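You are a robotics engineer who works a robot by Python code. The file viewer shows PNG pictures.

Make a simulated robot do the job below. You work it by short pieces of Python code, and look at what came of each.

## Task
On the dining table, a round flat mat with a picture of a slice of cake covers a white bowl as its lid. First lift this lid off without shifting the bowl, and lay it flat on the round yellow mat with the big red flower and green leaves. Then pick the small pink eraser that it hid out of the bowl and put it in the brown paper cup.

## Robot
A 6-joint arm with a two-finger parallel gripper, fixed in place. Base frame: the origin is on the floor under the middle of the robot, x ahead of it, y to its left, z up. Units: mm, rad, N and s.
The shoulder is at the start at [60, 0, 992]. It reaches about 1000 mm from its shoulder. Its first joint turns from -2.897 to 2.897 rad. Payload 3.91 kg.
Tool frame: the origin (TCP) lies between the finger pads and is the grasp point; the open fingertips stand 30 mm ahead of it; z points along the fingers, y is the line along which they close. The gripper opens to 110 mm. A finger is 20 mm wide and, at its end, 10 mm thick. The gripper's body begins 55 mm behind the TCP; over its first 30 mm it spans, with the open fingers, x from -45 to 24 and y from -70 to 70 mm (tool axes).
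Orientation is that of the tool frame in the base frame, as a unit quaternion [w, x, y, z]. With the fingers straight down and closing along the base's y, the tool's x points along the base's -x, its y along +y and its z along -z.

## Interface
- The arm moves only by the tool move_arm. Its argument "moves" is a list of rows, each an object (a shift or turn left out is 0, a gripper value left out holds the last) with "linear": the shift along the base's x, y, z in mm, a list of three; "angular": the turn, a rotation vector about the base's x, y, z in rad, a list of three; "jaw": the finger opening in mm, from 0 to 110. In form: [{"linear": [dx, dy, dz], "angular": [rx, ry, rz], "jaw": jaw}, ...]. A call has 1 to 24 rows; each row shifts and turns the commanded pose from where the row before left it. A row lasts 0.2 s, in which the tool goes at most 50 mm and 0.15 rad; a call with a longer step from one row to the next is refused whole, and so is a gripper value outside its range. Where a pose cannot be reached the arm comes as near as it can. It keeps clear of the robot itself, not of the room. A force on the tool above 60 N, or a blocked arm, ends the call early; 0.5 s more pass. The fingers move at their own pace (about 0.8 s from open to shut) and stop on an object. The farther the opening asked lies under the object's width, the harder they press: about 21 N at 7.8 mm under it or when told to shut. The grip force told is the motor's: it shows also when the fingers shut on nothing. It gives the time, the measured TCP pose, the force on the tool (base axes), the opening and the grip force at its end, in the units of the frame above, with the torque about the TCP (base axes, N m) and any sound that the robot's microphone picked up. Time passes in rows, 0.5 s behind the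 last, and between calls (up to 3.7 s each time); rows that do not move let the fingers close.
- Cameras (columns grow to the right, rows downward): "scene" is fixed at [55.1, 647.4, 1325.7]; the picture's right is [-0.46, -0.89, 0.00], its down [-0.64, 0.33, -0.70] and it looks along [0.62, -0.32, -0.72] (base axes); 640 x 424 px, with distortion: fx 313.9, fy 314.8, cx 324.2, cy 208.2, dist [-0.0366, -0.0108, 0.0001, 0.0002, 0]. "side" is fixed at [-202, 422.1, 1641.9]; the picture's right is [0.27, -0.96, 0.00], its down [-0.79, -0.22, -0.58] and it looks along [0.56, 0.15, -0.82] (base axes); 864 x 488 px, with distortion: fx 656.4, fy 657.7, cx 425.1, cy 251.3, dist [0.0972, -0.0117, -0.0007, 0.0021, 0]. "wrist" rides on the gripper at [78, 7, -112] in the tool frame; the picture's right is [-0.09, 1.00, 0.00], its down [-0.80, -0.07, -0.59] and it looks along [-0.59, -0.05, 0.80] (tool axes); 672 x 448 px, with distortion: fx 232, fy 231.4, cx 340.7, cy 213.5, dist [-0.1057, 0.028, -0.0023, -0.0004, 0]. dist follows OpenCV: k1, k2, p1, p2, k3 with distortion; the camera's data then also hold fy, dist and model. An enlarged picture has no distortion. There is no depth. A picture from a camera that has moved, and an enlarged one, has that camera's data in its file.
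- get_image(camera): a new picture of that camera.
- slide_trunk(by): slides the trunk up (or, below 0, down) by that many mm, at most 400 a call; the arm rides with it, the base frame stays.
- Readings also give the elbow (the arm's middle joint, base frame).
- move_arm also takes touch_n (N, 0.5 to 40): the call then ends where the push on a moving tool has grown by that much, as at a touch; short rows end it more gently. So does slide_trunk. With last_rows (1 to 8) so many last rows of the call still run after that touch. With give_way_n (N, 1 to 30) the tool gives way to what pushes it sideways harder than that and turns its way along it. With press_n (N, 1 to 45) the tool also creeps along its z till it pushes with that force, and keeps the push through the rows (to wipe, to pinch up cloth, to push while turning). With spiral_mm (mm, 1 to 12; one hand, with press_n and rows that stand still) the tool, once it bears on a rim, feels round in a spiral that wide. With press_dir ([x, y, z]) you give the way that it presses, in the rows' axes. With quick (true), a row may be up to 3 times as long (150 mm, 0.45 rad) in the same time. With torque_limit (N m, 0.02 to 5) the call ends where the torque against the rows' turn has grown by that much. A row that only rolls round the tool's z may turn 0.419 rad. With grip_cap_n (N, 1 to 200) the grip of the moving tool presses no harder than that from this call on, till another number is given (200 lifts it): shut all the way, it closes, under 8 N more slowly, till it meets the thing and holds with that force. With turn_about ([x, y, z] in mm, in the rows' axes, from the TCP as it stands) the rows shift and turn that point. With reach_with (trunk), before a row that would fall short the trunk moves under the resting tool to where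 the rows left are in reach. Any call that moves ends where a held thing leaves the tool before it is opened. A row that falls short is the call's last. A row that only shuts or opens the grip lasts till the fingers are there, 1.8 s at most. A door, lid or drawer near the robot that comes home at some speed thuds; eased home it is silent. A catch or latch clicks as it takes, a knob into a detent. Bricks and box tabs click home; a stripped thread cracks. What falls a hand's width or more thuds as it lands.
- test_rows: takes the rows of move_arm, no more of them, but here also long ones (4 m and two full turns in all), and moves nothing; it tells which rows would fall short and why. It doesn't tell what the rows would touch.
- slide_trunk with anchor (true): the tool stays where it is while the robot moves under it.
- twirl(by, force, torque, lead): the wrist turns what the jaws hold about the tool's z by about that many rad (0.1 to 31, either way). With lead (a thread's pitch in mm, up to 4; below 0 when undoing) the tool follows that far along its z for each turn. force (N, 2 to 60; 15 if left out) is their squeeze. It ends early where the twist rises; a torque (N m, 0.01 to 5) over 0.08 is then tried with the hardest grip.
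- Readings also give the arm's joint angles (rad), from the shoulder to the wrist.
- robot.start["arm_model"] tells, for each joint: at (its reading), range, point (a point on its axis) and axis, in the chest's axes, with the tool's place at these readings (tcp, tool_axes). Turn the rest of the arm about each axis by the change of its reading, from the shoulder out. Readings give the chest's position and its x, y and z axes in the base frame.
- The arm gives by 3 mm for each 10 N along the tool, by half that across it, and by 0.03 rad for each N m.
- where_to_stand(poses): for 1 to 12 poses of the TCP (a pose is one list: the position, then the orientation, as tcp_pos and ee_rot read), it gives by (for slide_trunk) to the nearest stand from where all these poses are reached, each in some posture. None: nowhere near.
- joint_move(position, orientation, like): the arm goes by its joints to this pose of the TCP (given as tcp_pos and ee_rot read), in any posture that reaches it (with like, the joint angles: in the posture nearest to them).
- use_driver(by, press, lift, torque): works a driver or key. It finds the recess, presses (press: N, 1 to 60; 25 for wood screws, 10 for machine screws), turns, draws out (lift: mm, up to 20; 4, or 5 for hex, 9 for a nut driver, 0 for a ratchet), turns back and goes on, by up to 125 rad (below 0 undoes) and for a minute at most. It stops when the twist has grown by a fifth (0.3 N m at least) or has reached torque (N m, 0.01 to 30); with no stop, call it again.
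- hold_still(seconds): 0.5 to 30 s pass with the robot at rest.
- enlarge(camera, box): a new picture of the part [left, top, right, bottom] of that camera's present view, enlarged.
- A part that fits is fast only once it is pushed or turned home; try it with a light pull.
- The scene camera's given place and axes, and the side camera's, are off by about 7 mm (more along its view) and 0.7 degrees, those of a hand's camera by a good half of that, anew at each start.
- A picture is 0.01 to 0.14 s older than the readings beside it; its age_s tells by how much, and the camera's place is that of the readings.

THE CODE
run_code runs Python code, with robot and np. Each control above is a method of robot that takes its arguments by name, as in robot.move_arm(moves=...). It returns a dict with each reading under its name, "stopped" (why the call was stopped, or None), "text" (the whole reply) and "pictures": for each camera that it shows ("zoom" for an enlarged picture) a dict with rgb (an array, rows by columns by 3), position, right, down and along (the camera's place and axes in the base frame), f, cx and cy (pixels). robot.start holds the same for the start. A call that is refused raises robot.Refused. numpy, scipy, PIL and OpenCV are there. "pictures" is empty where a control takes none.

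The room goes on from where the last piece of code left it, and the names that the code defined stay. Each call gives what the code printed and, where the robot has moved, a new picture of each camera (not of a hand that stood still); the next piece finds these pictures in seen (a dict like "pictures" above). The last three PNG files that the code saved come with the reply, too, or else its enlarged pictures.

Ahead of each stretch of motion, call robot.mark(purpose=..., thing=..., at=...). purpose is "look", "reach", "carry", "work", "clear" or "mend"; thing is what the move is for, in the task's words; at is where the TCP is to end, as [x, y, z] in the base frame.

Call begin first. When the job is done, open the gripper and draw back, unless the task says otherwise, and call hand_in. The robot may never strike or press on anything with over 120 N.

Request:
begin()

```text
The code runs in /workdir/runs/start0.
t: 0.0
tcp_pos: [505.4, 321.0, 1072.8]
ee_rot: [0.0, 0.001, 1.0, -0.001]
contact_force: [0.2, -0.2, 0.1]
torque: [-0.03, 0.04, -0.02]
opening: 110.1
finger_force: 0.1
joint angles: [-0.744, 0.581, 0.0, 1.129, 0.0, 1.431, 0.744]
elbow: [204.1, 129.3, 1378.1]
trunk travel left (down, up): [-407.0, 133.0]
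chest position: [0.2, 1.0, 991.6]
chest axes: [[1.0, 0.0, -0.0009], [0.0, 1.0, -0.0012], [0.0009, 0.0012, 1.0]]
at 0 s; pictures: scene, wrist, side
```

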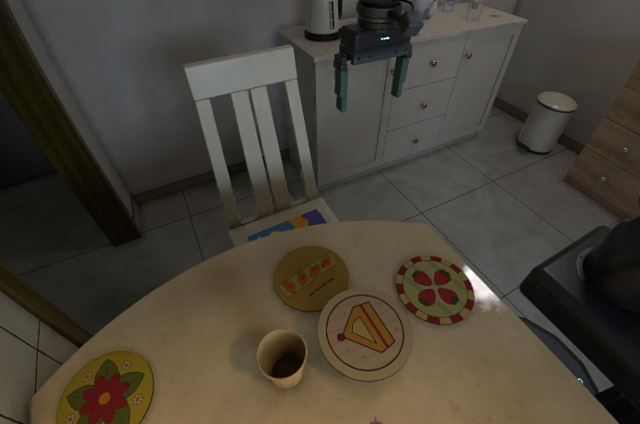

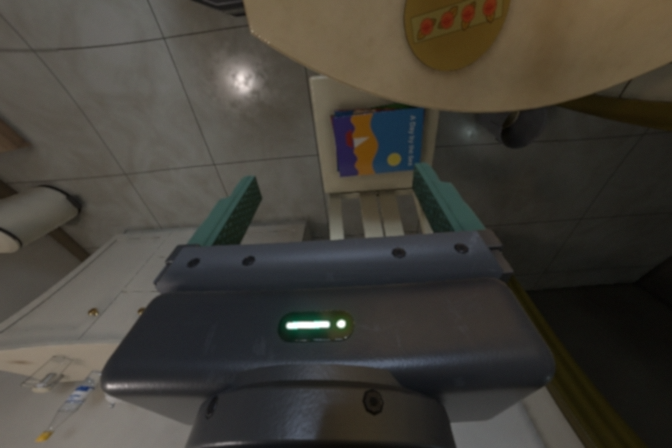

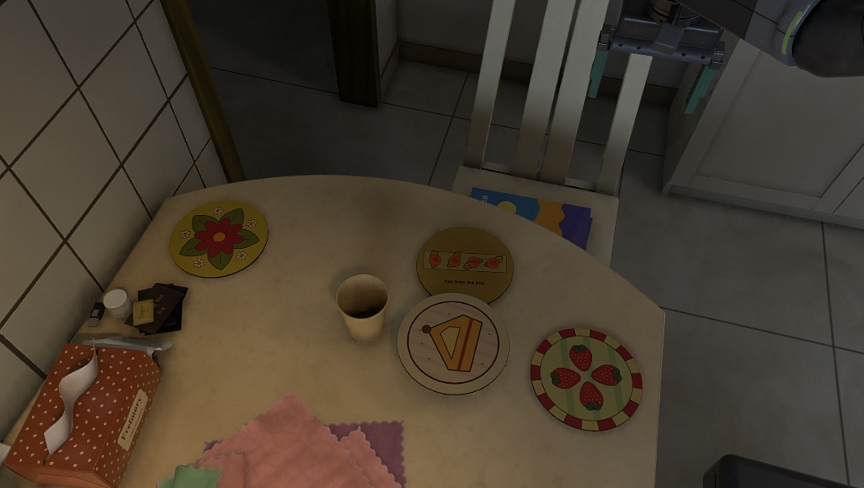

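```python
import cv2, json
from PIL import Image
print({k:(v if k not in('pictures',) else None) for k,v in robot.start.items()})
for k,p in robot.start['pictures'].items():
    print(k,{a:(b if a!='rgb' else b.shape) for a,b in p.items()})
z1=robot.enlarge(camera='scene',box=[240,260,440,400])
z2=robot.enlarge(camera='side',box=[320,250,540,410])
print(z1['text'])
for z in (z1,z2):
    for k,p in z['pictures'].items():
        print(k,{a:(b if a!='rgb' else b.shape) for a,b in p.items()})
```

```text
{'stopped': None, 'text': 't: 0.0\ntcp_pos: [505.4, 321.0, 1072.8]\nee_rot: [0.0, 0.001, 1.0, -0.001]\ncontact_force: [0.2, -0.2, 0.1]\ntorque: [-0.03, 0.04, -0.02]\nopening: 110.1\nfinger_force: 0.1\njoint angles: [-0.744, 0.581, 0.0, 1.129, 0.0, 1.431, 0.744]\nelbow: [204.1, 129.3, 1378.1]\ntrunk travel left (down, up): [-407.0, 133.0]\nchest position: [0.2, 1.0, 991.6]\nchest axes: [[1.0, 0.0, -0.0009], [0.0, 1.0, -0.0012], [0.0009, 0.0012, 1.0]]', 't': 0.0, 'tcp_pos': [505.4, 321.0, 1072.8], 'ee_rot': [0.0, 0.001, 1.0, -0.001], 'contact_force': [0.2, -0.2, 0.1], 'torque': [-0.03, 0.04, -0.02], 'opening': 110.1, 'finger_force': 0.1, 'joint angles': [-0.744, 0.581, 0.0, 1.129, 0.0, 1.431, 0.744], 'elbow': [204.1, 129.3, 1378.1], 'trunk travel left (down, up)': [-407.0, 133.0], 'chest position': [0.2, 1.0, 991.6], 'chest axes': [[1.0, 0.0, -0.0009], [0.0, 1.0, -0.0012], [0.0009, 0.0012, 1.0]], 'pictures': None, 'arm_model': {'at': [-0.74334, 0.58102, 0.0, 1.12958, 0.0, 1.43082, 0.74334], 'range': [[-2.86234, 2.86234], [-1.46608, 2.05949], [0.0, 0.0], [0.03491, 2.6529], [-2.86234, 2.86234], [-2.00713, 2.00713], [-3.00197, 3.00197]], 'point': [[59.3, -1.0, -179.8], [59.2, -1.2, 0.2], [111.2, 46.6, 108.1], [201.8, 129.8, 387.3], [280.7, 202.4, 321.9], [503.3, 318.6, 288.1],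 [503.3, 318.6, 218.1]], 'axis': [[0.0009, 0.0012, -1.0], [-0.6768, 0.7362, 0.0003], [0.0, 0.0, 0.0], [-0.6768, 0.7362, 0.0003], [0.7291, 0.6703, -0.1381], [-0.6768, 0.7362, 0.0002], [0.0009, 0.0011, -1.0]], 'slides': [False, False, False, False, False, False, False], 'tcp': [503.5, 318.8, 83.1], 'tool_axes': [[-1.0, 0.0, -0.0009], [-0.0001, 1.0, 0.0011], [0.0009, 0.0011, -1.0]]}}
scene {'position': array([  55.1,  647.4, 1325.7]), 'right': array([-0.4592, -0.8884,  0.    ]), 'down': array([-0.637 ,  0.3292, -0.697 ]), 'along': array([ 0.6192, -0.32  , -0.7171]), 'f': 313.9, 'cx': 324.2, 'cy': 208.2, 'fy': 314.8, 'dist': array([-0.0366, -0.0108,  0.0001,  0.0002,  0.    ]), 'model': 'radial', 'age_s': 0.113, 'rgb': (424, 640, 3)}
wrist {'position': array([ 426.8,  328.2, 1184.2]), 'right': array([ 0.0875,  0.9961, -0.0013]), 'down': array([ 0.8019, -0.0697,  0.5934]), 'along': array([ 0.591 , -0.0531, -0.8048]), 'f': 232.0, 'cx': 340.7, 'cy': 213.5, 'fy': 231.4, 'dist': array([-0.1057,  0.028 , -0.0023, -0.0004,  0.    ]), 'model': 'radial', 'age_s': 0.098, 'rgb': (448, 672, 3)}
side {'position': array([-202. ,  422.1, 1641.9]), 'right': array([ 0.2668, -0.9638,  0.    ]), 'down': array([-0.7877, -0.218 , -0.5762]), 'along': array([ 0.5553,  0.1537, -0.8173]), 'f': 656.4, 'cx': 425.1, 'cy': 251.3, 'fy': 657.7, 'dist': array([ 0.0972, -0.0117, -0.0007,  0.0021,  0.    ]), 'model': 'radial', 'age_s': 0.103, 'rgb': (488, 864, 3)}
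2.94 times; it has an f, cx and cy of its own
zoom {'position': array([  55.1,  647.4, 1325.7]), 'right': array([-0.4592, -0.8884,  0.    ]), 'down': array([-0.637 ,  0.3292, -0.697 ]), 'along': array([ 0.6192, -0.32  , -0.7171]), 'f': 921.4, 'cx': 272.1, 'cy': -151.9, 'age_s': 0.113, 'rgb': (422, 640, 3)}
zoom {'position': array([-202. ,  422.1, 1641.9]), 'right': array([ 0.2668, -0.9638,  0.    ]), 'down': array([-0.7877, -0.218 , -0.5762]), 'along': array([ 0.5553,  0.1537, -0.8173]), 'f': 2009.4, 'cx': 417.4, 'cy': 3.9, 'age_s': 0.103, 'rgb': (486, 864, 3)}
at 0 s; pictures: 002_zoom.png, 003_zoom.png
```

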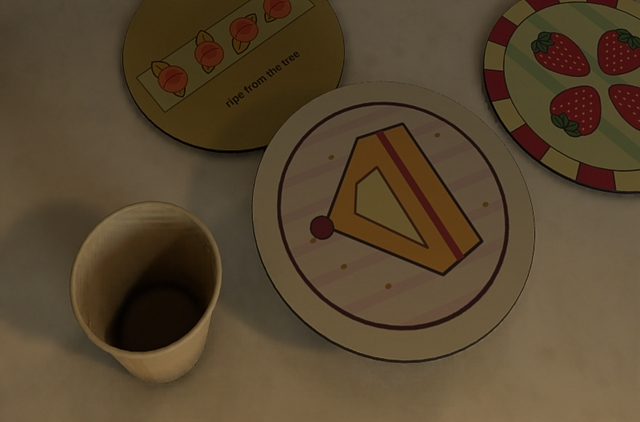

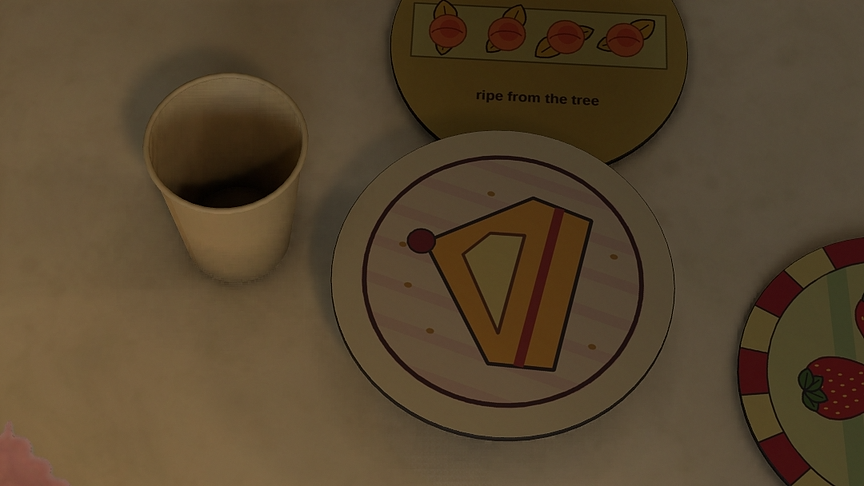

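```python
def ray(p,u,v):
    if 'dist' in p and p.get('dist') is not None:
        K=np.array([[p['f'],0,p['cx']],[0,p.get('fy',p['f']),p['cy']],[0,0,1]])
        x,y=cv2.undistortPointsIter(np.array([[[u,v]]],float),K,np.array(p['dist']),None,None,(3,100,1e-9))[0,0]
    else:
        x=(u-p['cx'])/p['f'];y=(v-p['cy'])/p.get('fy',p['f'])
    d=np.array(p['right'])*x+np.array(p['down'])*y+np.array(p['along'])
    return np.array(p['position'],float),d/np.linalg.norm(d)
def proj(p,X):
    X=np.atleast_2d(X)-np.array(p['position'])
    c=np.stack([X@p['right'],X@p['down'],X@p['along']],1)
    K=np.array([[p['f'],0,p['cx']],[0,p.get('fy',p['f']),p['cy']],[0,0,1]])
    d=np.array(p['dist']) if p.get('dist') is not None else np.zeros(5)
    return cv2.projectPoints(c,np.zeros(3),np.zeros(3),K,d)[0][:,0]
def tri(rs):
    A=np.zeros((3,3));b=np.zeros(3)
    for o,d in rs:
        M=np.eye(3)-np.outer(d,d);A+=M;b+=M@o
    X=np.linalg.solve(A,b)
    return X,[round(float(np.linalg.norm(np.cross(X-o,d))),1) for o,d in rs]
def onz(p,u,v,z):
    o,d=ray(p,u,v);return o+d*(z-o[2])/d[2]
np.set_printoptions(precision=3,suppress=True)
A=z1['pictures']['zoom'];B=z2['pictures']['zoom']
for n,a,b in [('cherry',(322,227),(421,240.5)),('c1',(357,138),(533.5,198)),('c2',(403,123.5),(592,220.5)),('c3',(482.5,241),(555,370)),('c4',(444,275),(488,363)),
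 ('tip',(428,248),(498,333)),('peach1',(173,79),(447.5,31)),('peach2',(209,55),(507,33.5)),('peach3',(244,31),(567,37)),('strip bl',(164,112),(411,56))]:
    print(n,*tri([ray(A,*a),ray(B,*b)]))
S=robot.start['pictures']
def zoom(cam,box,name=None,gain=1.0):
    p=robot.enlarge(camera=cam,box=box)['pictures']['zoom']
    if name: Image.fromarray(np.clip(p['rgb']*gain,0,255).astype(np.uint8)).save(name)
    return p
C=zoom('scene',[40,335,175,424],'a.png',2.)
D=zoom('side',[140,190,300,290],'b.png',2.)
E=zoom('wrist',[370,0,540,113],'c.png',1.5)
```

```text
cherry [214.44  535.869 845.294] [0.3, 0.3]
c1 [250.462 492.873 841.809] [0.8, 0.8]
c2 [246.539 464.705 840.874] [1.0, 1.0]
c3 [171.684 463.973 839.789] [0.3, 0.3]
c4 [166.056 492.449 842.438] [0.2, 0.2]
tip [181.154 491.851 841.889] [0.3, 0.3]
peach1 [359.955 562.36  794.35 ] [1.4, 1.4]
peach2 [368.354 533.251 790.576] [2.1, 2.1]
peach3 [376.558 503.418 787.235] [2.2, 2.2]
strip bl [341.35  576.436 793.134] [1.1, 1.1]
at 0 s; pictures: a.png, b.png, c.png
```

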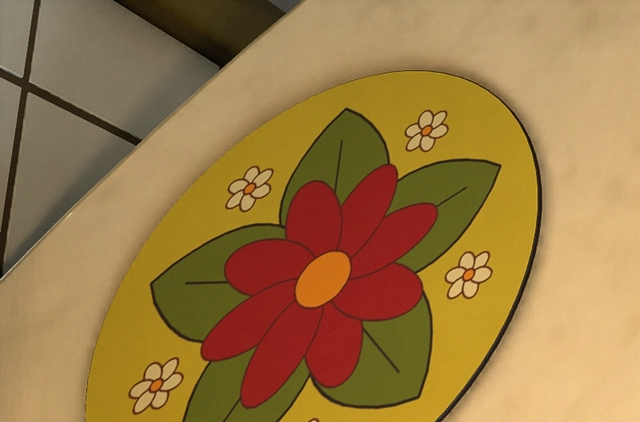

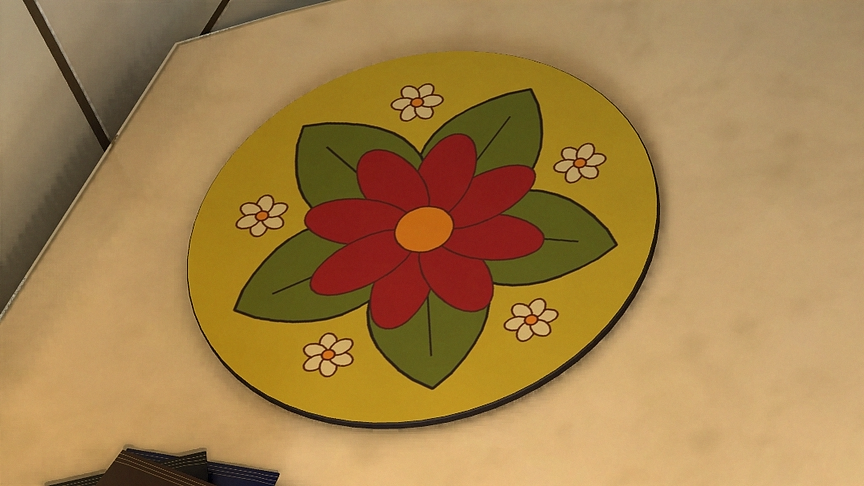

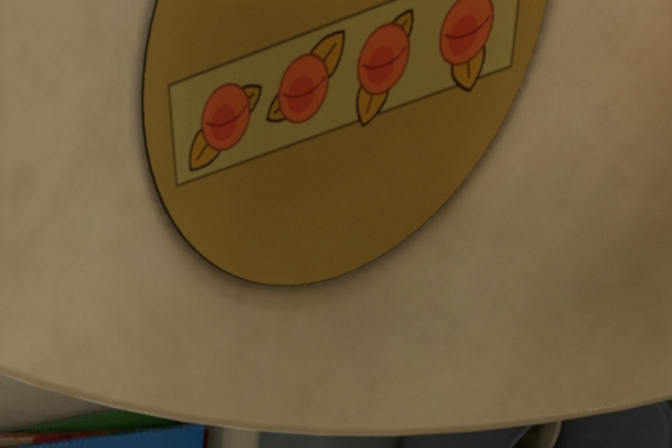

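```python
for n,p,pts in [('C',C,[(323,279),(427,131),(250,188),(469,275),(156,385)]),('D',D,[(424,229),(417,102),(580,162),(531,320),(328,354),(262,216)]),('E',E,[(226,117),(303,88),(383,59),(466,29),(169,85),(177,186),(512,66)]),
 ('A',A,[(173,79),(209,55),(244,31),(277,7),(164,112),(137,77)]),('B',B,[(447.5,31),(507,33.5),(567,37),(625,40),(411,56),(414,3),(667,69),(664,15)])]:
    for q in pts: print(n,q,onz(p,*q,780))
F=zoom('scene',[310,20,450,120],'a.png',2.)
G=zoom('side',[560,10,760,125],'b.png',2.5)
H=zoom('scene',[230,190,370,290],'c.png',2.)
```

```text
C (323, 279) [315.767 901.282 780.   ]
C (427, 131) [354.509 863.621 780.   ]
C (250, 188) [363.612 926.584 780.   ]
C (469, 275) [291.991 852.45  780.   ]
C (156, 385) [306.426 954.512 780.   ]
D (424, 229) [321.805 913.148 780.   ]
D (417, 102) [370.78  939.284 780.   ]
D (580, 162) [361.721 874.623 780.   ]
D (531, 320) [297.283 863.174 780.   ]
D (328, 354) [267.329 921.015 780.   ]
D (262, 216) [312.294 967.764 780.   ]
E (226, 117) [405.853 452.308 780.   ]
E (303, 88) [399.831 480.605 780.   ]
E (383, 59) [394.105 509.114 780.   ]
E (466, 29) [388.382 537.739 780.   ]
E (169, 85) [394.434 429.079 780.   ]
E (177, 186) [425.82  435.562 780.   ]
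E (512, 66) [400.416 558.518 780.   ]
A (173, 79) [366.548 560.535 780.   ]
A (209, 55) [372.177 531.691 780.   ]
A (244, 31) [378.364 502.239 780.   ]
A (277, 7) [385.468 472.766 780.   ]
A (164, 112) [347.156 575.084 780.   ]
A (137, 77) [378.922 581.226 780.   ]
B (447.5, 31) [371.164 564.508 780.   ]
B (507, 33.5) [377.89  534.314 780.   ]
B (567, 37) [384.06  503.781 780.   ]
B (625, 40) [390.246 474.387 780.   ]
B (411, 56) [351.059 578.603 780.   ]
B (414, 3) [383.684 586.062 780.   ]
B (667, 69) [378.383 449.853 780.   ]
B (664, 15) [411.155 458.042 780.   ]
at 0 s; pictures: a.png, b.png, c.png
```

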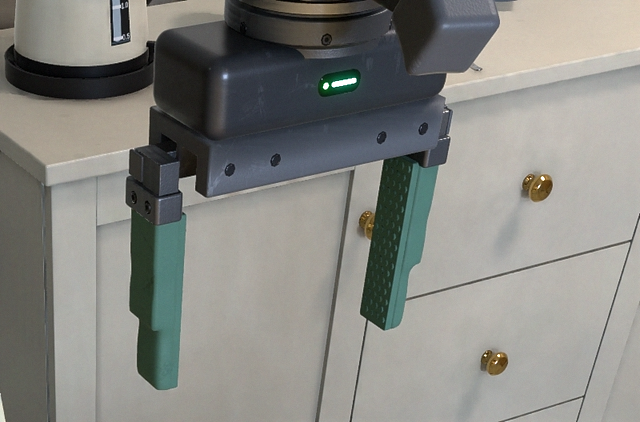

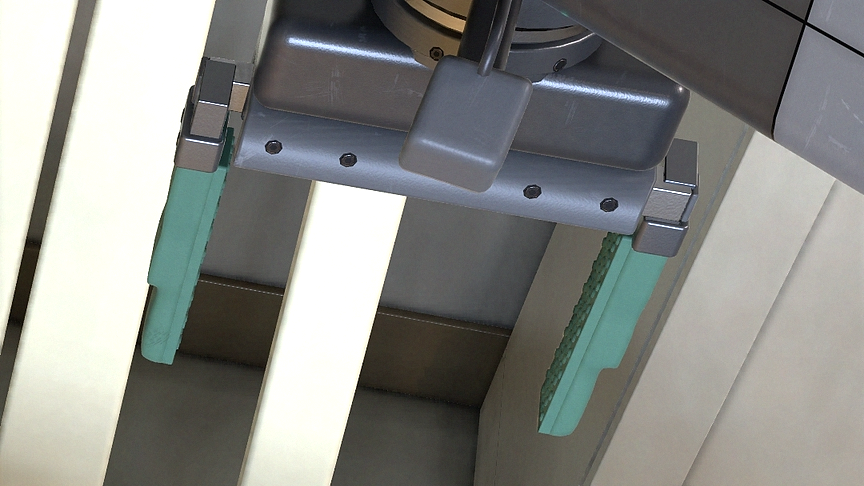

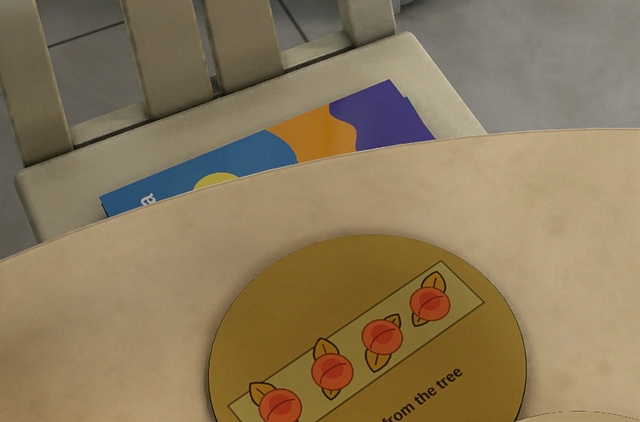

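```python
I=zoom('wrist',[300,70,480,190],'a.png',2.)
J=zoom('side',[440,160,630,267],'b.png',2.5)
K_=zoom('wrist',[170,130,510,357],'c.png',2.)
```

```text
at 0 s; pictures: a.png, b.png, c.png
```

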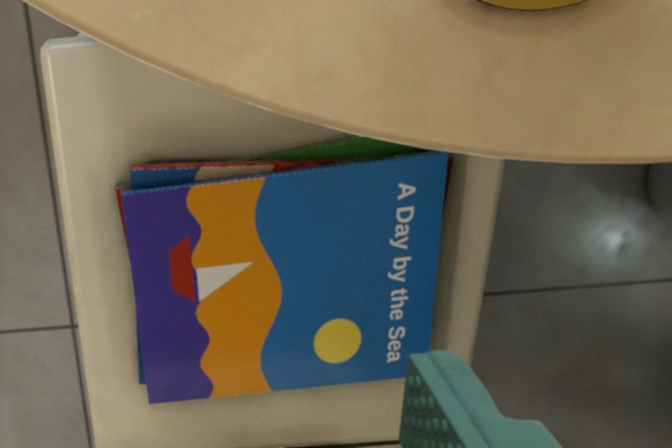

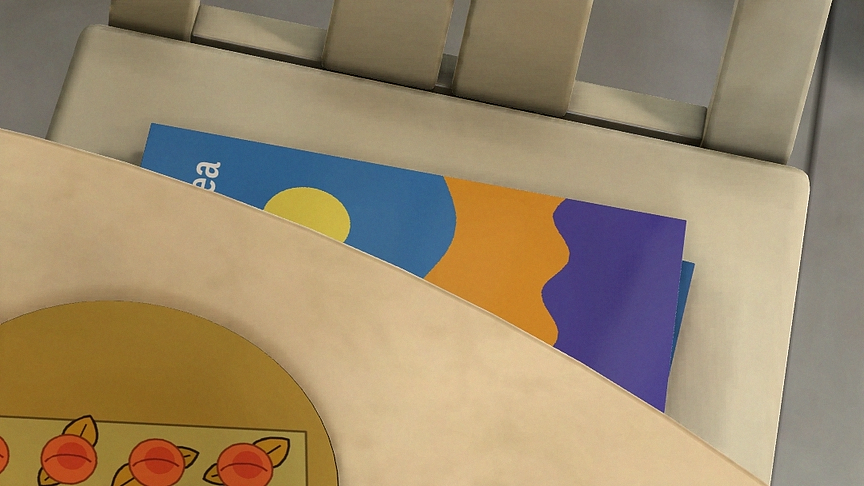

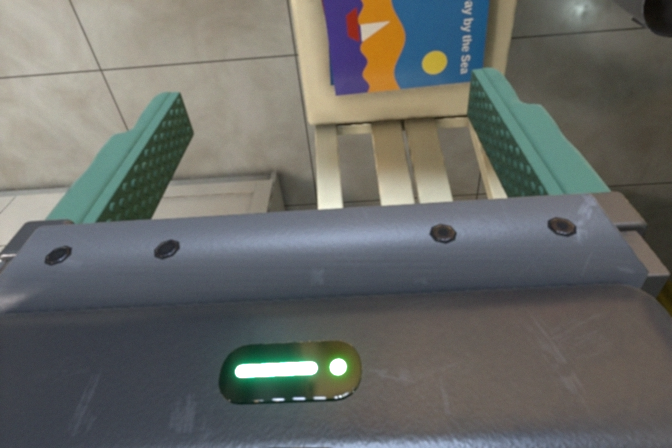

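```python
from scipy.spatial.transform import Rotation as Rot
from scipy.optimize import least_squares
def q2R(q): return Rot.from_quat([q[1],q[2],q[3],q[0]]).as_matrix()
def R2q(R):
    q=Rot.from_matrix(R).as_quat(); return [float(q[3]),float(q[0]),float(q[1]),float(q[2])]
def corr(p,c):
    M=np.stack([p['right'],p['down'],p['along']],1)
    U,_,Vt=np.linalg.svd(M);M=U@Vt
    M2=M@Rot.from_rotvec(c[3:6]).as_matrix()
    q=dict(p);q['position']=np.array(p['position'])+M@c[:3];q['right'],q['down'],q['along']=M2.T
    return q
for p,n in [(A,'scene'),(C,'scene'),(F,'scene'),(H,'scene'),(B,'side'),(D,'side'),(G,'side'),(J,'side'),(E,'wrist'),(I,'wrist'),(K_,'wrist')]: p['cam']=n
for k in S: S[k]['cam']=k
OBS={
'cherry':[(A,322,227),(B,421,240.5)],'c1':[(A,357,138),(B,533.5,198)],'c2':[(A,403,123.5),(B,592,220.5)],'c3':[(A,482.5,241),(B,555,370)],'c4':[(A,444,275),(B,488,363)],'tip':[(A,428,248),(B,498,333)],
'p1':[(A,173,79),(B,447.5,31),(E,466,29)],'p2':[(A,209,55),(B,507,33.5),(E,383,59)],'p3':[(A,244,31),(B,567,37),(E,303,88)],'p4':[(H,430,303),(B,625,40),(E,226,117)],
's1':[(A,164,112),(B,411,56)],'s2':[(A,137,77),(B,414,3),(E,512,66)],'s3':[(H,484,302),(B,667,69),(E,169,85)],'s4':[(H,442,261),(B,664,15),(E,177,186)],
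'f0':[(C,323,279),(D,424,229)],'f1':[(C,427,131),(D,580,162)],'f2':[(C,250,188),(D,417,102)],'f3':[(C,469,275),(D,531,320)],'f4':[(C,156,385),(D,262,216)],
'b1':[(H,390,79.5),(J,686,220),(I,149,403)],'b2':[(H,100,196),(J,151,123.5)],'b3':[(H,265,129.5),(J,443,176),(I,271,390.5)],'b4':[(H,330,103.5),(J,566,198.5),(I,210,397)],
'w1':[(F,230,169.5),(G,273,147),(K_,562,227)],'w2':[(F,276,160),(G,348,159.5),(K_,443,233)],'w3':[(F,381.5,137),(G,532,191),(K_,166.5,249)],'w4':[(F,423.5,128),(G,609,204.5),(K_,58.5,255.5)],
'tL':[(G,171,364),(K_,473,70)],'tR':[(G,539,432),(F,385,330),(K_,180,92)],'tR2':[(F,361,316),(K_,194,133)],
}
T0=np.array(robot.start['tcp_pos']);R0=q2R(robot.start['ee_rot'])
PL={'lid':['cherry','c1','c2','c3','c4','tip'],'peach':['p1','p2','p3','p4','s1','s2','s3','s4'],'flower':['f0','f1','f2','f3','f4'],'book':['b1','b2','b3','b4']}
KNOWN={'tL':(T0+R0@[9,55,30],1.5),'tR':(T0+R0@[9,-55,30],1.5),'tR2':(T0+R0@[-9,-55,30],1.5)}
cams=['scene','side','wrist']
def bundle(verbose=True):
    names=list(OBS)
    X0=np.array([tri([ray(*o) for o in OBS[n]])[0] if len(OBS[n])>1 else KNOWN[n][0] for n in names])
    def res(x,det=False):
        cc={c:x[6*i:6*i+6] for i,c in enumerate(cams)};X=dict(zip(names,x[18:].reshape(-1,3)))
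        r=[];cache={};dd={}
        for n in names:
            for p,u,v in OBS[n]:
                if id(p) not in cache: cache[id(p)]=corr(p,cc[p['cam']])
                e=(proj(cache[id(p)],X[n])[0]-[u,v])
                sig=max(0.8,0.25*p['f']/S[p['cam']]['f'])*(2 if n[0]=='t' and n!='tip' else 1)
                r+=list(e/sig);dd.setdefault(n,[]).append(np.round(e,1).tolist())
        for c in cams:
            s=0.55 if c=='wrist' else 1
            r+=list(cc[c][:3]/(np.array([4,4,6])*s))+list(cc[c][3:]/(0.008*s))
        zs={}
        for k,l in PL.items():
            z=np.array([X[n][2] for n in l]);r+=list((z-z.mean())/(0.3 if k!='book' else 1));zs[k]=z.mean()
        r.append((zs['peach']-zs['flower'])/1.0)
        for n,(P,s) in KNOWN.items(): r+=list((X[n]-P)/s)
        W=np.array([R0.T@(X['w%d'%i]-T0) for i in (1,2,3,4)])
        r+=list((W[:,0]-W[:,0].mean())/.3)+list((W[:,2]-W[:,2].mean())/.3)+[(W[0,1]+W[3,1])/1,(W[1,1]+W[2,1])/1]
        if det: return cc,X,dd,zs,W
        return np.array(r)
    sol=least_squares(res,np.r_[np.zeros(18),X0.ravel()],x_scale=np.r_[np.tile([1,1,1,.002,.002,.002],3),np.ones(X0.size)])
    cc,X,dd,zs,W=res(sol.x,True)
    cov=np.linalg.inv(sol.jac.T@sol.jac);sd=np.sqrt(np.diag(cov))[18:].reshape(-1,3)
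    if verbose:
        print('cost',sol.cost,cc,zs,W)
        for n,s in zip(names,sd): print(n,X[n].round(1),s.round(1),dd[n])
    return cc,X
CC,XX=bundle()
```

```text
cost 19.663930606819367 {'scene': array([-3.806, -2.23 ,  5.044, -0.003,  0.003,  0.005]), 'side': array([ 0.505,  2.748,  3.282, -0.003,  0.009,  0.001]), 'wrist': array([ 3.625,  2.081, -4.225, -0.002,  0.004, -0.004])} {'lid': np.float64(812.7526647274775), 'peach': np.float64(753.917020337726), 'flower': np.float64(754.0512306222786), 'book': np.float64(482.3550170699772)} [[ 23.149  45.742 -63.788]
 [ 23.221  25.026 -63.748]
 [ 23.18  -25.223 -63.784]
 [ 23.113 -45.839 -63.763]]
cherry [228.5 530.7 812.8] [1.8 1.5 2. ] [[-0.2, 0.4], [0.4, -0.2]]
c1 [264.3 485.8 812.7] [1.7 1.3 2. ] [[0.5, 0.1], [-0.2, -0.4]]
c2 [259.7 456.7 812.7] [1.7 1.2 2. ] [[0.2, -0.1], [-0.2, -0.0]]
c3 [181.4 456.5 812.7] [1.9 1.3 2. ] [[0.2, -0.2], [-0.2, 0.0]]
c4 [176.6 485.8 812.8] [2.  1.4 2. ] [[-0.5, -0.2], [0.2, 0.5]]
tip [192.2 485.2 812.8] [1.9 1.4 2. ] [[-0.1, -0.1], [-0.0, 0.2]]
p1 [384.4 557.5 753.9] [1.5 1.6 2.1] [[-0.1, 0.2], [0.4, -0.1], [0.2, -0.0]]
p2 [390.8 526.8 753.9] [1.5 1.4 2.1] [[0.2, -1.0], [-0.2, 0.5], [0.3, 0.1]]
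p3 [397.1 496.  753.9] [1.5 1.3 2.1] [[0.4, -1.1], [-0.9, 0.3], [-0.2, -0.0]]
p4 [403.8 465.5 754. ] [1.4 1.2 2.1] [[0.2, 0.9], [-0.1, -0.3], [-0.2, 0.2]]
s1 [364.  572.4 753.9] [1.6 1.6 2.1] [[0.6, 0.3], [-0.2, -0.5]]
s2 [397.2 579.6 754. ] [1.6 1.7 2.1] [[-0.8, 0.7], [0.2, -0.3], [-0.5, -0.2]]
s3 [391.6 440.5 754. ] [1.4 1.1 2.1] [[0.3, 0.5], [-0.2, -0.2], [-0.1, 0.1]]
s4 [425.2 447.9 753.9] [1.4 1.1 2.1] [[-1.3, -0.0], [1.2, 0.1], [0.5, -0.3]]
f0 [334.1 913.4 754. ] [2.3 3.4 2.3] [[0.1, -0.1], [-0.2, 0.0]]
f1 [374.5 873.8 754.1] [2.2 3.2 2.3] [[-0.3, -0.5], [-0.1, 0.8]]
f2 [384.1 939.5 754. ] [2.4 3.6 2.3] [[-0.1, 0.1], [0.2, -0.1]]
f3 [309.  862.6 754.1] [2.2 3.1 2.3] [[-0.2, -0.1], [0.2, 0.2]]
f4 [324.6 969.  754. ] [2.4 3.7 2.3] [[0.3, 0.1], [-0.2, -0.4]]
b1 [792.9 298.9 482.4] [3.1 1.7 4.4] [[0.0, -0.4], [-0.1, 0.4], [0.1, 0.2]]
b2 [783.8 567.6 482.5] [3.3 2.2 4.4] [[-0.1, 0.9], [0.4, -0.5]]
b3 [789.2 419.4 482.1] [3.1 1.8 4.3] [[0.7, -0.0], [0.3, 0.0], [0.8, 0.2]]
b4 [790.9 358.4 482.5] [3.1 1.7 4.3] [[-0.2, -0.0], [-0.5, -0.1], [-0.6, -0.0]]
w1 [ 482.3  366.9 1136.5] [1.  0.4 1.1] [[-0.1, 0.1], [0.2, -0.2], [0.0, -0.1]]
w2 [ 482.2  346.2 1136.5] [1.  0.4 1.1] [[-0.2, -0.1], [0.0, 0.4], [0.0, 0.2]]
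w3 [ 482.2  296.  1136.6] [1.  0.4 1.1] [[0.5, 0.1], [0.1, 0.2], [0.2, 0.1]]
w4 [ 482.2  275.3 1136.7] [1.  0.5 1.1] [[0.1, 0.2], [-0.3, -0.2], [-0.1, -0.0]]
tL [ 495.9  376.9 1042.7] [1.  0.6 1.1] [[-0.1, -0.2], [-0.5, 0.1]]
tR [ 495.8  265.1 1042.7] [1.  0.7 1.1] [[-0.6, -0.5], [-0.2, 0.1], [-0.2, 0.0]]
tR2 [ 514.5  265.3 1042.3] [1.1 0.8 1.1] [[-0.6, -1.6], [0.1, -0.8]]
at 0 s; pictures: none, as the robot has not moved
```

```python
def cp(p,cam=None): return corr(p,CC[cam or p['cam']])
def ortho(p,z,xr,yr,s=2,gain=2.,grid=50):
    xs=np.arange(xr[1],xr[0],-1/s);ys=np.arange(yr[1],yr[0],-1/s)
    Xg,Yg=np.meshgrid(xs,ys,indexing='ij')
    P=np.stack([Xg.ravel(),Yg.ravel(),np.full(Xg.size,z)],1)
    d=P-p['position'];x=d@p['right']/(d@p['along']);y=d@p['down']/(d@p['along'])
    if p.get('dist') is not None:
        k1,k2,p1,p2,k3=p['dist'];r2=x*x+y*y;f=1+k1*r2+k2*r2*r2
        x,y=x*f+2*p1*x*y+p2*(r2+2*x*x),y*f+p1*(r2+2*y*y)+2*p2*x*y
        x[r2>4]=1e3
    u=(x*p['f']+p['cx']).reshape(Xg.shape).astype(np.float32);v=(y*p.get('fy',p['f'])+p['cy']).reshape(Xg.shape).astype(np.float32)
    im=cv2.remap(np.ascontiguousarray(p['rgb']),u,v,cv2.INTER_CUBIC)
    im=np.clip(im*gain,0,255).astype(np.uint8)
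    if grid:
        for gx in range(int(np.ceil(xr[0]/grid))*grid,int(xr[1]),grid):
            r=int((xr[1]-gx)*s);cv2.line(im,(0,r),(im.shape[1],r),(0,255,255),1);cv2.putText(im,str(gx),(0,r-2),0,.4,(255,255,255))
        for gy in range(int(np.ceil(yr[0]/grid))*grid,int(yr[1]),grid):
            c=int((yr[1]-gy)*s);cv2.line(im,(c,0),(c,im.shape[0]),(0,255,255),1);cv2.putText(im,str(gy),(c+2,12),0,.4,(255,255,255))
    return im
Image.fromarray(ortho(cp(S['side']),752,(-100,600),(100,1150),s=1,grid=100)).save('a.png')
def circ(P):
    P=np.array(P)[:,:2];M=np.c_[2*P,np.ones(len(P))];s=np.linalg.lstsq(M,(P**2).sum(1),rcond=None)[0];r=np.sqrt(s[2]+s[0]**2+s[1]**2)
    return s[:2],r,np.std(np.linalg.norm(P-s[:2],axis=1))
print('lidA',circ([onz(cp(A),*q,812.7) for q in [(252,205),(385,81),(535,230),(400,359),(300,323),(500,318)]]))
print('lidB',circ([onz(cp(B),*q,812.7) for q in [(331.5,285),(500,130.5),(674,285),(505,437)]]))
print('flower',circ([onz(cp(D),*q,754) for q in [(188,265),(470,51),(657,205),(380,423)]]))
for z in (830,840,850,860):
    print(z,'cupA',circ([onz(cp(A),*q,z) for q in [(70,285),(155,201),(222,265),(135,356)]]),'cupB',circ([onz(cp(B),*q,z) for q in [(144,145),(230,73),(308,135),(222,214)]]))
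L1=zoom('scene',[300,320,400,386],'b.png',3.)
L2=zoom('side',[380,330,524,411],'c.png',3.)
```

```text
lidA (array([220.937, 490.535]), np.float64(78.50365387178933), np.float64(0.9258916512800351))
lidB (array([220.462, 489.946]), np.float64(78.21948565863335), np.float64(0.13925505673635463))
flower (array([334.055, 913.21 ]), np.float64(78.3857848381453), np.float64(0.008529099786096865))
830 cupA (array([244.072, 626.477]), np.float64(38.62602606494329), np.float64(0.34813919547251765)) cupB (array([245.522, 629.956]), np.float64(38.373511243216896), np.float64(0.03550207375452967))
840 cupA (array([240.371, 626.922]), np.float64(37.84354855235988), np.float64(0.34108666847302205)) cupB (array([239.978, 627.376]), np.float64(37.89837641149775), np.float64(0.03506249261399395))
850 cupA (array([236.67 , 627.366]), np.float64(37.06107103977503), np.float64(0.3340341414735063)) cupB (array([234.435, 624.795]), np.float64(37.42324157980164), np.float64(0.03462291147344961))
860 cupA (array([232.969, 627.811]), np.float64(36.27859352719266), np.float64(0.3269816144740245)) cupB (array([228.891, 622.214]), np.float64(36.94810674808848), np.float64(0.03418333033292904))
at 0 s; pictures: a.png, b.png, c.png
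```

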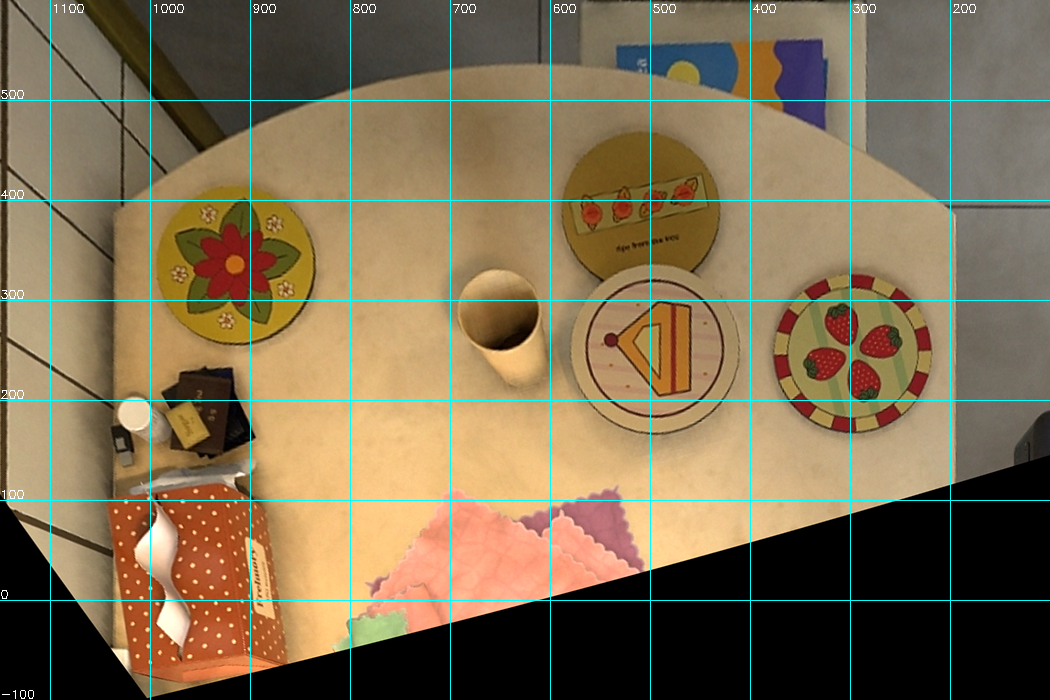

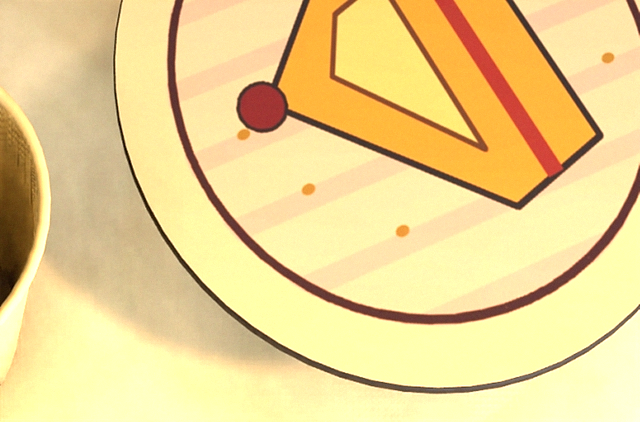

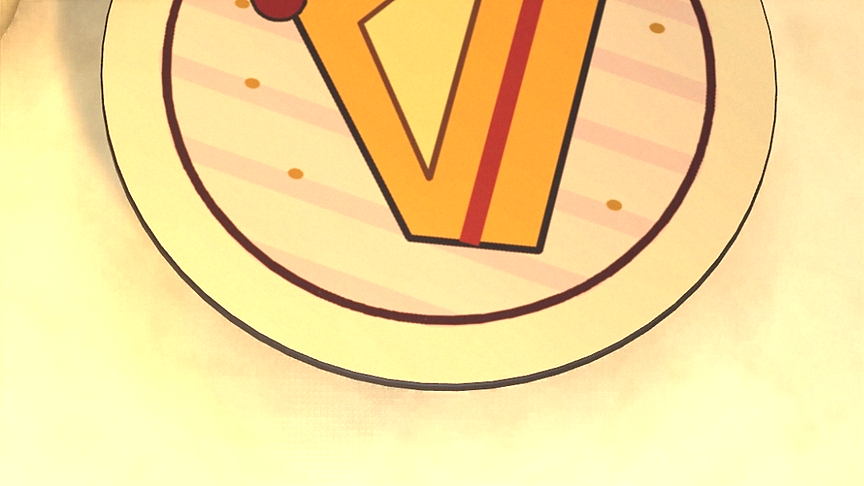

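```python
AM=robot.start['arm_model'];CH=np.array(robot.start['chest position']);CA=np.array(robot.start['chest axes']).T
def fk(q,ch=None):
    ch=CH if ch is None else ch
    R=np.eye(3);t=np.zeros(3);pts=[];axs=[]
    for i in range(7):
        p=np.array(AM['point'][i]);a=np.array(AM['axis'][i])
        pts.append(R@p+t);axs.append(R@a)
        if np.linalg.norm(a)>0:
            Ri=Rot.from_rotvec(a/np.linalg.norm(a)*(q[i]-AM['at'][i])).as_matrix()
            t=t+R@(p-Ri@p);R=R@Ri
    P=R@np.array(AM['tcp'])+t;Rt=R@np.array(AM['tool_axes']).T
    return CA@P+ch,CA@Rt,np.array([CA@p+ch for p in pts]),np.array(axs)
idx=[0,1,3,4,5,6]
def ik(P,R,q0,ch=None):
    def f(x):
        q=np.zeros(7);q[idx]=x;p,r,_,_=fk(q,ch)
        return np.r_[(p-P)/200,Rot.from_matrix(r@R.T).as_rotvec()]
    s=least_squares(f,np.array(q0)[idx]);q=np.zeros(7);q[idx]=s.x
    return q,np.linalg.norm(s.fun)
def Rside(a,th):
    a=np.radians(a);th=np.radians(th)
    z=np.array([np.cos(a)*np.cos(th),np.sin(a)*np.cos(th),-np.sin(th)]);x=np.array([-np.sin(a),np.cos(a),0]);y=np.cross(z,x)
    return np.stack([x,y,z],1)
print(fk(AM['at'])[:2]);print(Rside(110,5))
LID=np.array([220.6,490.2,812.7]);FL=np.array([334.1,913.3,754.]);CUP=np.array([240.,627.1,841.])
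from scipy.spatial.transform import Slerp
def track(P0,R0_,P1,R1,q,n=10):
    sl=Slerp([0,1],Rot.from_matrix([R0_,R1]))
    out=[]
    for s in np.linspace(0,1,n+1)[1:]:
        q,e=ik(P0+(P1-P0)*s,sl(s).as_matrix(),q);out.append((q,e))
    return out
for a in (100,110,120,130):
    d=np.array([np.cos(np.radians(a)),np.sin(np.radians(a)),0])
    Pp=LID-d*140+[0,0,15];Pg=LID-d*95+[0,0,12];Pf=FL-d*91+[0,0,50];Pf2=FL-d*95+[0,0,35]
    q=np.array(AM['at']);P,R=T0,R0
    for n,P1,R1 in [('pre',Pp,Rside(a,5)),('g',Pg,Rside(a,5)),('pl',Pf,Rside(a,16)),('pl2',Pf2,Rside(a,38))]:
        q,e=track(P,R,P1,R1,q)[-1];P,R=P1,R1
        pts=fk(q)[2]
        print(a,n,q.round(2),round(e,4),'elbow',pts[3].round(),'wrist',pts[5].round())
# gripper dims
for n,p,uv in [('housing L',S['wrist'],(102,380)),('housing R',S['wrist'],(554,365)),('rail L',S['wrist'],(155,282)),('rail R',S['wrist'],(503,270))]:
    o,d=ray(cp(p),*uv);o=R0.T@(o-T0);d=R0.T@d
    for x in (24,18): print(n,x,(o+d*(x-o[0])/d[0]).round(1))
for n,p,uv in [('hL',G,(253,85)),('hR',G,(690,100)),('hR2',G,(668,155)),('railL',G,(234,165)),('railR',G,(635,233))]:
    o,d=ray(cp(p),*uv);o=R0.T@(o-T0);d=R0.T@d
    for x in (24,18): print(n,x,(o+d*(x-o[0])/d[0]).round(1))
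_=zoom('side',[600,0,864,149],'a.png',2.5)
_=zoom('scene',[440,200,640,424],'b.png',3)
```

```text
(array([ 503.775,  319.9  , 1073.864]), array([[-1., -0.,  0.],
       [-0.,  1., -0.],
       [ 0., -0., -1.]]))
[[-0.94  -0.03  -0.341]
 [-0.342  0.082  0.936]
 [ 0.     0.996 -0.087]]
100 pre [-0.52  1.17  0.    1.97  1.91  1.48 -1.56] 0.0 elbow [ 386.  186. 1206.] wrist [280. 151. 845.]
100 g [-0.64  1.16  0.    1.92  2.03  1.46 -1.52] 0.0 elbow [ 360.  224. 1208.] wrist [273. 196. 842.]
100 pl [-1.09  1.43  0.    0.53  1.63  0.63 -0.28] 0.0 elbow [ 253.  371. 1103.] wrist [384. 630. 860.]
100 pl2 [-1.18  1.4   0.    0.46  0.81  0.62  0.49] 0.0 elbow [ 217.  385. 1112.] wrist [379. 661. 915.]
110 pre [-0.51  1.13  0.    1.82  1.71  1.45 -1.38] 0.0 elbow [ 380.  179. 1221.] wrist [338. 167. 845.]
110 g [-0.62  1.14  0.    1.79  1.82  1.43 -1.36] 0.0 elbow [ 359.  215. 1218.] wrist [323. 209. 842.]
110 pl [-1.06  1.51  0.    0.33  1.43  0.83 -0.11] 0.0 elbow [ 269.  371. 1066.] wrist [433. 643. 860.]
110 pl2 [-1.13  1.5   0.    0.25  0.83  0.86  0.4 ] 0.0 elbow [ 239.  385. 1074.] wrist [422. 672. 915.]
120 pre [-0.53  1.12  0.    1.66  1.54  1.49 -1.21] 0.0 elbow [ 375.  184. 1223.] wrist [393. 192. 845.]
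120 g [-0.63  1.13  0.    1.65  1.64  1.45 -1.21] 0.0 elbow [ 357.  216. 1220.] wrist [370. 231. 842.]
120 pl [-1.03  1.68  0.   -0.04  1.29  1.07  0.08] 0.0 elbow [282. 371. 996.] wrist [478. 664. 860.]
120 pl2 [-1.1   1.7   0.   -0.2   0.8   1.18  0.44] 0.0 elbow [256. 386. 985.] wrist [462. 691. 915.]
130 pre [-0.56  1.14  0.    1.49  1.41  1.56 -1.07] 0.0 elbow [ 373.  196. 1216.] wrist [442. 226. 845.]
130 g [-0.65  1.15  0.    1.5   1.49  1.52 -1.08] 0.0 elbow [ 355.  224. 1214.] wrist [413. 261. 842.]
130 pl [-1.02  1.84  0.   -0.41  1.22  1.23  0.24] 0.1152 elbow [283. 364. 924.] wrist [497. 669. 864.]
130 pl2 [-1.08  1.78  0.   -0.38  0.82  1.29  0.38] 0.1349 elbow [262. 380. 951.] wrist [476. 687. 914.]
housing L 24 [  24.   -49.1 -100.4]
housing L 18 [ 18.  -55.6 -98.7]
housing R 24 [  24.   51. -100.]
housing R 18 [ 18.   55.4 -98.3]
rail L 24 [ 24.  -54.8 -72.6]
rail L 18 [ 18.  -61.9 -67.9]
rail R 24 [ 24.   53.8 -74.5]
rail R 18 [ 18.   58.5 -70. ]
hL 24 [ 24.   55.8 -82.9]
hL 18 [ 18.   55.4 -78.6]
hR 24 [  24.   -54.6 -100.3]
hR 18 [ 18.  -55.9 -96.2]
hR2 24 [ 24.  -55.1 -82.8]
hR2 18 [ 18.  -56.4 -78.6]
railL 24 [ 24.   54.8 -56.3]
railL 18 [ 18.   54.4 -51.8]
railR 24 [ 24.  -55.3 -56.7]
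railR 18 [ 18.  -56.7 -52.2]
at 0 s; pictures: a.png, b.png
```

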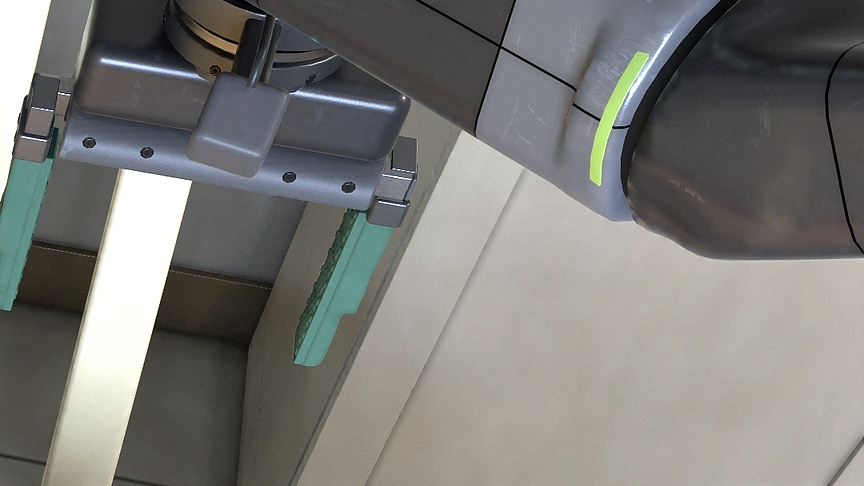

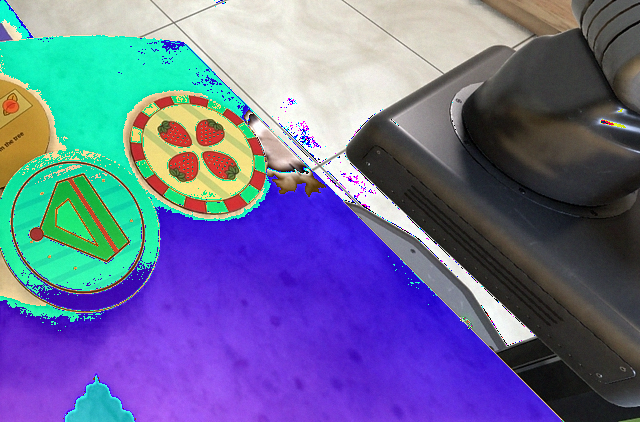

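```python
from scipy.interpolate import PchipInterpolator
last=robot.start
def pose(): return np.array(last['tcp_pos'],float),q2R(last['ee_rot'])
def plan(wps,P0=None,Rs=None,j0=None,v=35,w=0.12,ease=True,nmin=2):
    """wps: list of (P,R,jaw); smooth path through them"""
    if P0 is None: P0,Rs=pose()
    Ps=[np.array(P0,float)]+[np.array(x[0],float) for x in wps];Rr=[Rs]+[x[1] for x in wps]
    rv=np.array([Rot.from_matrix(r@Rs.T).as_rotvec() for r in Rr])
    c=[0]
    for i in range(1,len(Ps)):
        c.append(c[-1]+max(np.linalg.norm(Ps[i]-Ps[i-1])/v,Rot.from_matrix(Rr[i]@Rr[i-1].T).magnitude()/w,1e-3))
    fP=PchipInterpolator(c,np.array(Ps));fR=PchipInterpolator(c,rv)
    js=[j0]+[x[2] for x in wps]
    n=max(nmin,int(np.ceil(c[-1]))+(2 if ease else 0))
    while True:
        wt=np.ones(n)
        if ease and n>=4: wt[0]=wt[-1]=.35;wt[1]=wt[-2]=.75
        s=np.r_[0,np.cumsum(wt)]/wt.sum()*c[-1]
        P=fP(s);R=Rot.from_rotvec(fR(s));rows=[]
        for i in range(n):
            r={'linear':(P[i+1]-P[i]).tolist(),'angular':(R[i+1]*R[i].inv()).as_rotvec().tolist()}
            if all(j is not None for j in js): r['jaw']=float(np.interp(s[i+1],c,js))
            rows.append(r)
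        if max(np.linalg.norm(r['linear']) for r in rows)<49.5 and max(np.linalg.norm(r['angular']) for r in rows)<.148: return rows
        n+=1
def run(rows,**k):
    global last
    for i in range(0,len(rows),24):
        last=robot.move_arm(moves=rows[i:i+24],**k)
        if last['stopped']: break
    print(last['text'])
    return last
AZ=110;dA=np.array([np.cos(np.radians(AZ)),np.sin(np.radians(AZ)),0])
Ppre=LID-dA*150;Ppre[2]=824
rows=plan([(Ppre,Rside(AZ,4),56)],j0=110)
t=robot.test_rows(moves=rows);print(len(rows),t['text'],{k:v for k,v in t.items() if k!='text'})
```

```text
15 every row is in reach {'stopped': None, 'every row is in reach': '', 'pictures': {}}
at 0 s; pictures: scene, wrist, side
```

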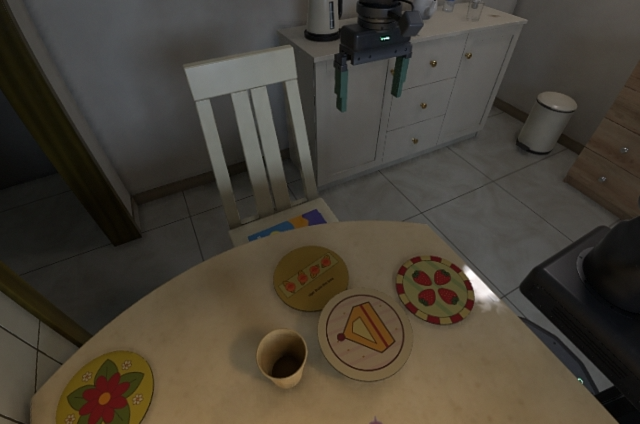

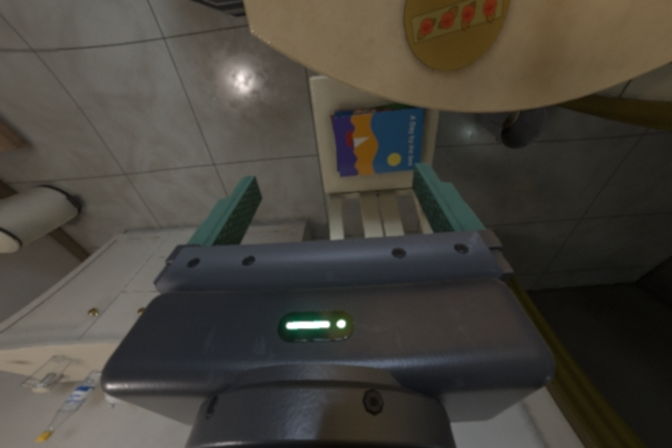

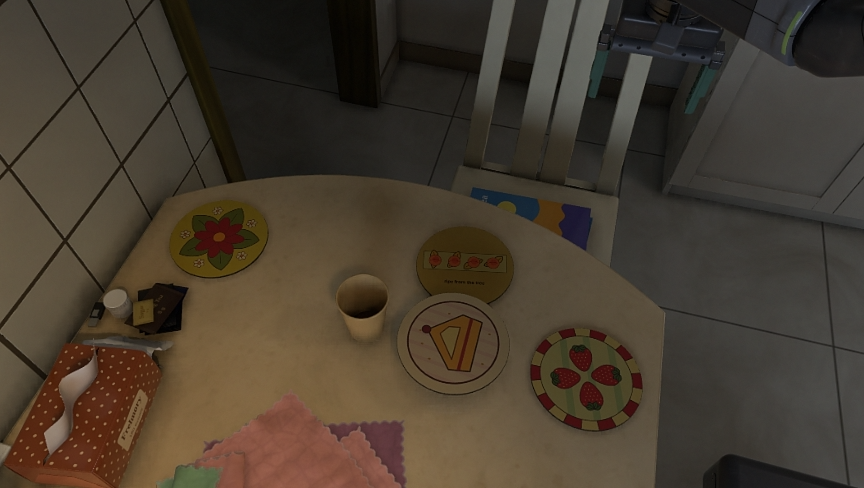

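```python
robot.mark(purpose='reach',thing='round mat with the cake picture (the lid)',at=Ppre.round().tolist())
r=run(rows)
W1=robot.get_image(camera='wrist')['pictures']['wrist'];W1['cam']='wrist'
print(proj(cp(W1),[LID,LID-[0,0,60],LID-dA*78]))
```

```text
t: 4.0
tcp_pos: [271.2, 347.9, 827.6]
ee_rot: [-0.119, -0.127, 0.719, 0.673]
contact_force: [-0.8, -0.5, -0.1]
torque: [0.04, 0.0, -0.01]
opening: 56.9
finger_force: 0.0
joint angles: [-0.482, 1.147, 0.0, 1.826, 1.691, 1.484, -1.403]
elbow: [387.3, 173.7, 1215.6]
joints allow a turn about the tool's z of: [4.363, -1.571]
trunk travel left (down, up): [-407.0, 133.0]
chest position: [0.4, 0.7, 991.6]
chest axes: [[1.0, 0.0, -0.0011], [0.0, 1.0, -0.0009], [0.0011, 0.0009, 1.0]]
[[333.493 132.748]
 [283.103 136.332]
 [325.453 160.683]]
at 4 s; pictures: scene, wrist, side
```

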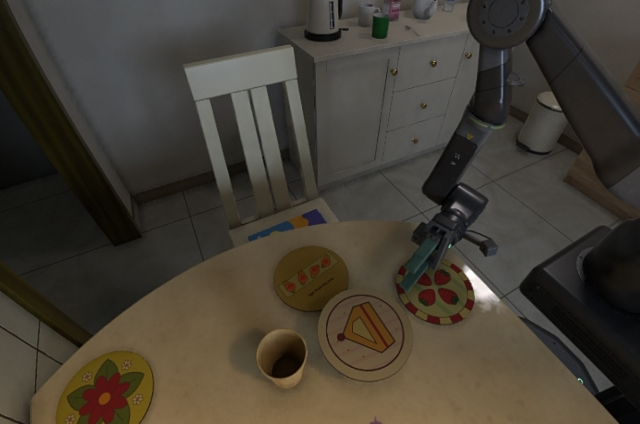

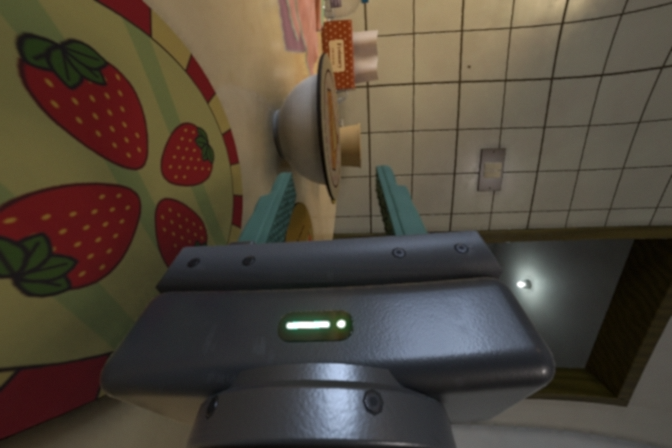

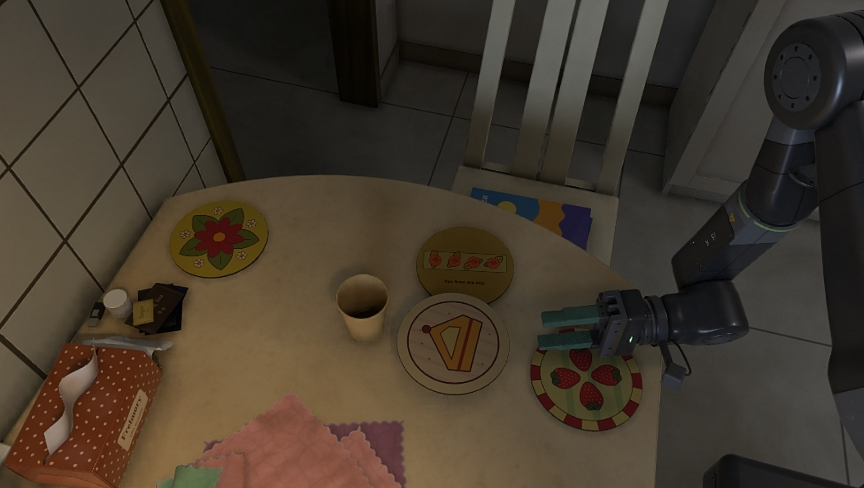

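```python
g=robot.get_image(camera='wrist');print(g['text'],g['pictures']['wrist']['position'],last['pictures']['wrist']['position'] if last['pictures'] else None)
M1=zoom('wrist',[205,45,445,205],'a.png',1.8);M1['cam']='wrist'
M2=zoom('wrist',[270,135,382,210],'b.png',2.2);M2['cam']='wrist'
M3=zoom('wrist',[270,45,382,120],'c.png',2.2);M3['cam']='wrist'
print(pose(),Rot.from_matrix(pose()[1]@Rside(AZ,4).T).as_rotvec(),Ppre)
```

```text
taken [233.7 217.5 840.9] None
(array([271.2, 347.9, 827.6]), array([[-0.939, -0.022, -0.342],
       [-0.343,  0.062,  0.937],
       [ 0.   ,  0.998, -0.066]])) [0.003 0.001 0.001] [271.903 349.246 824.   ]
at 4 s; pictures: a.png, b.png, c.png
```

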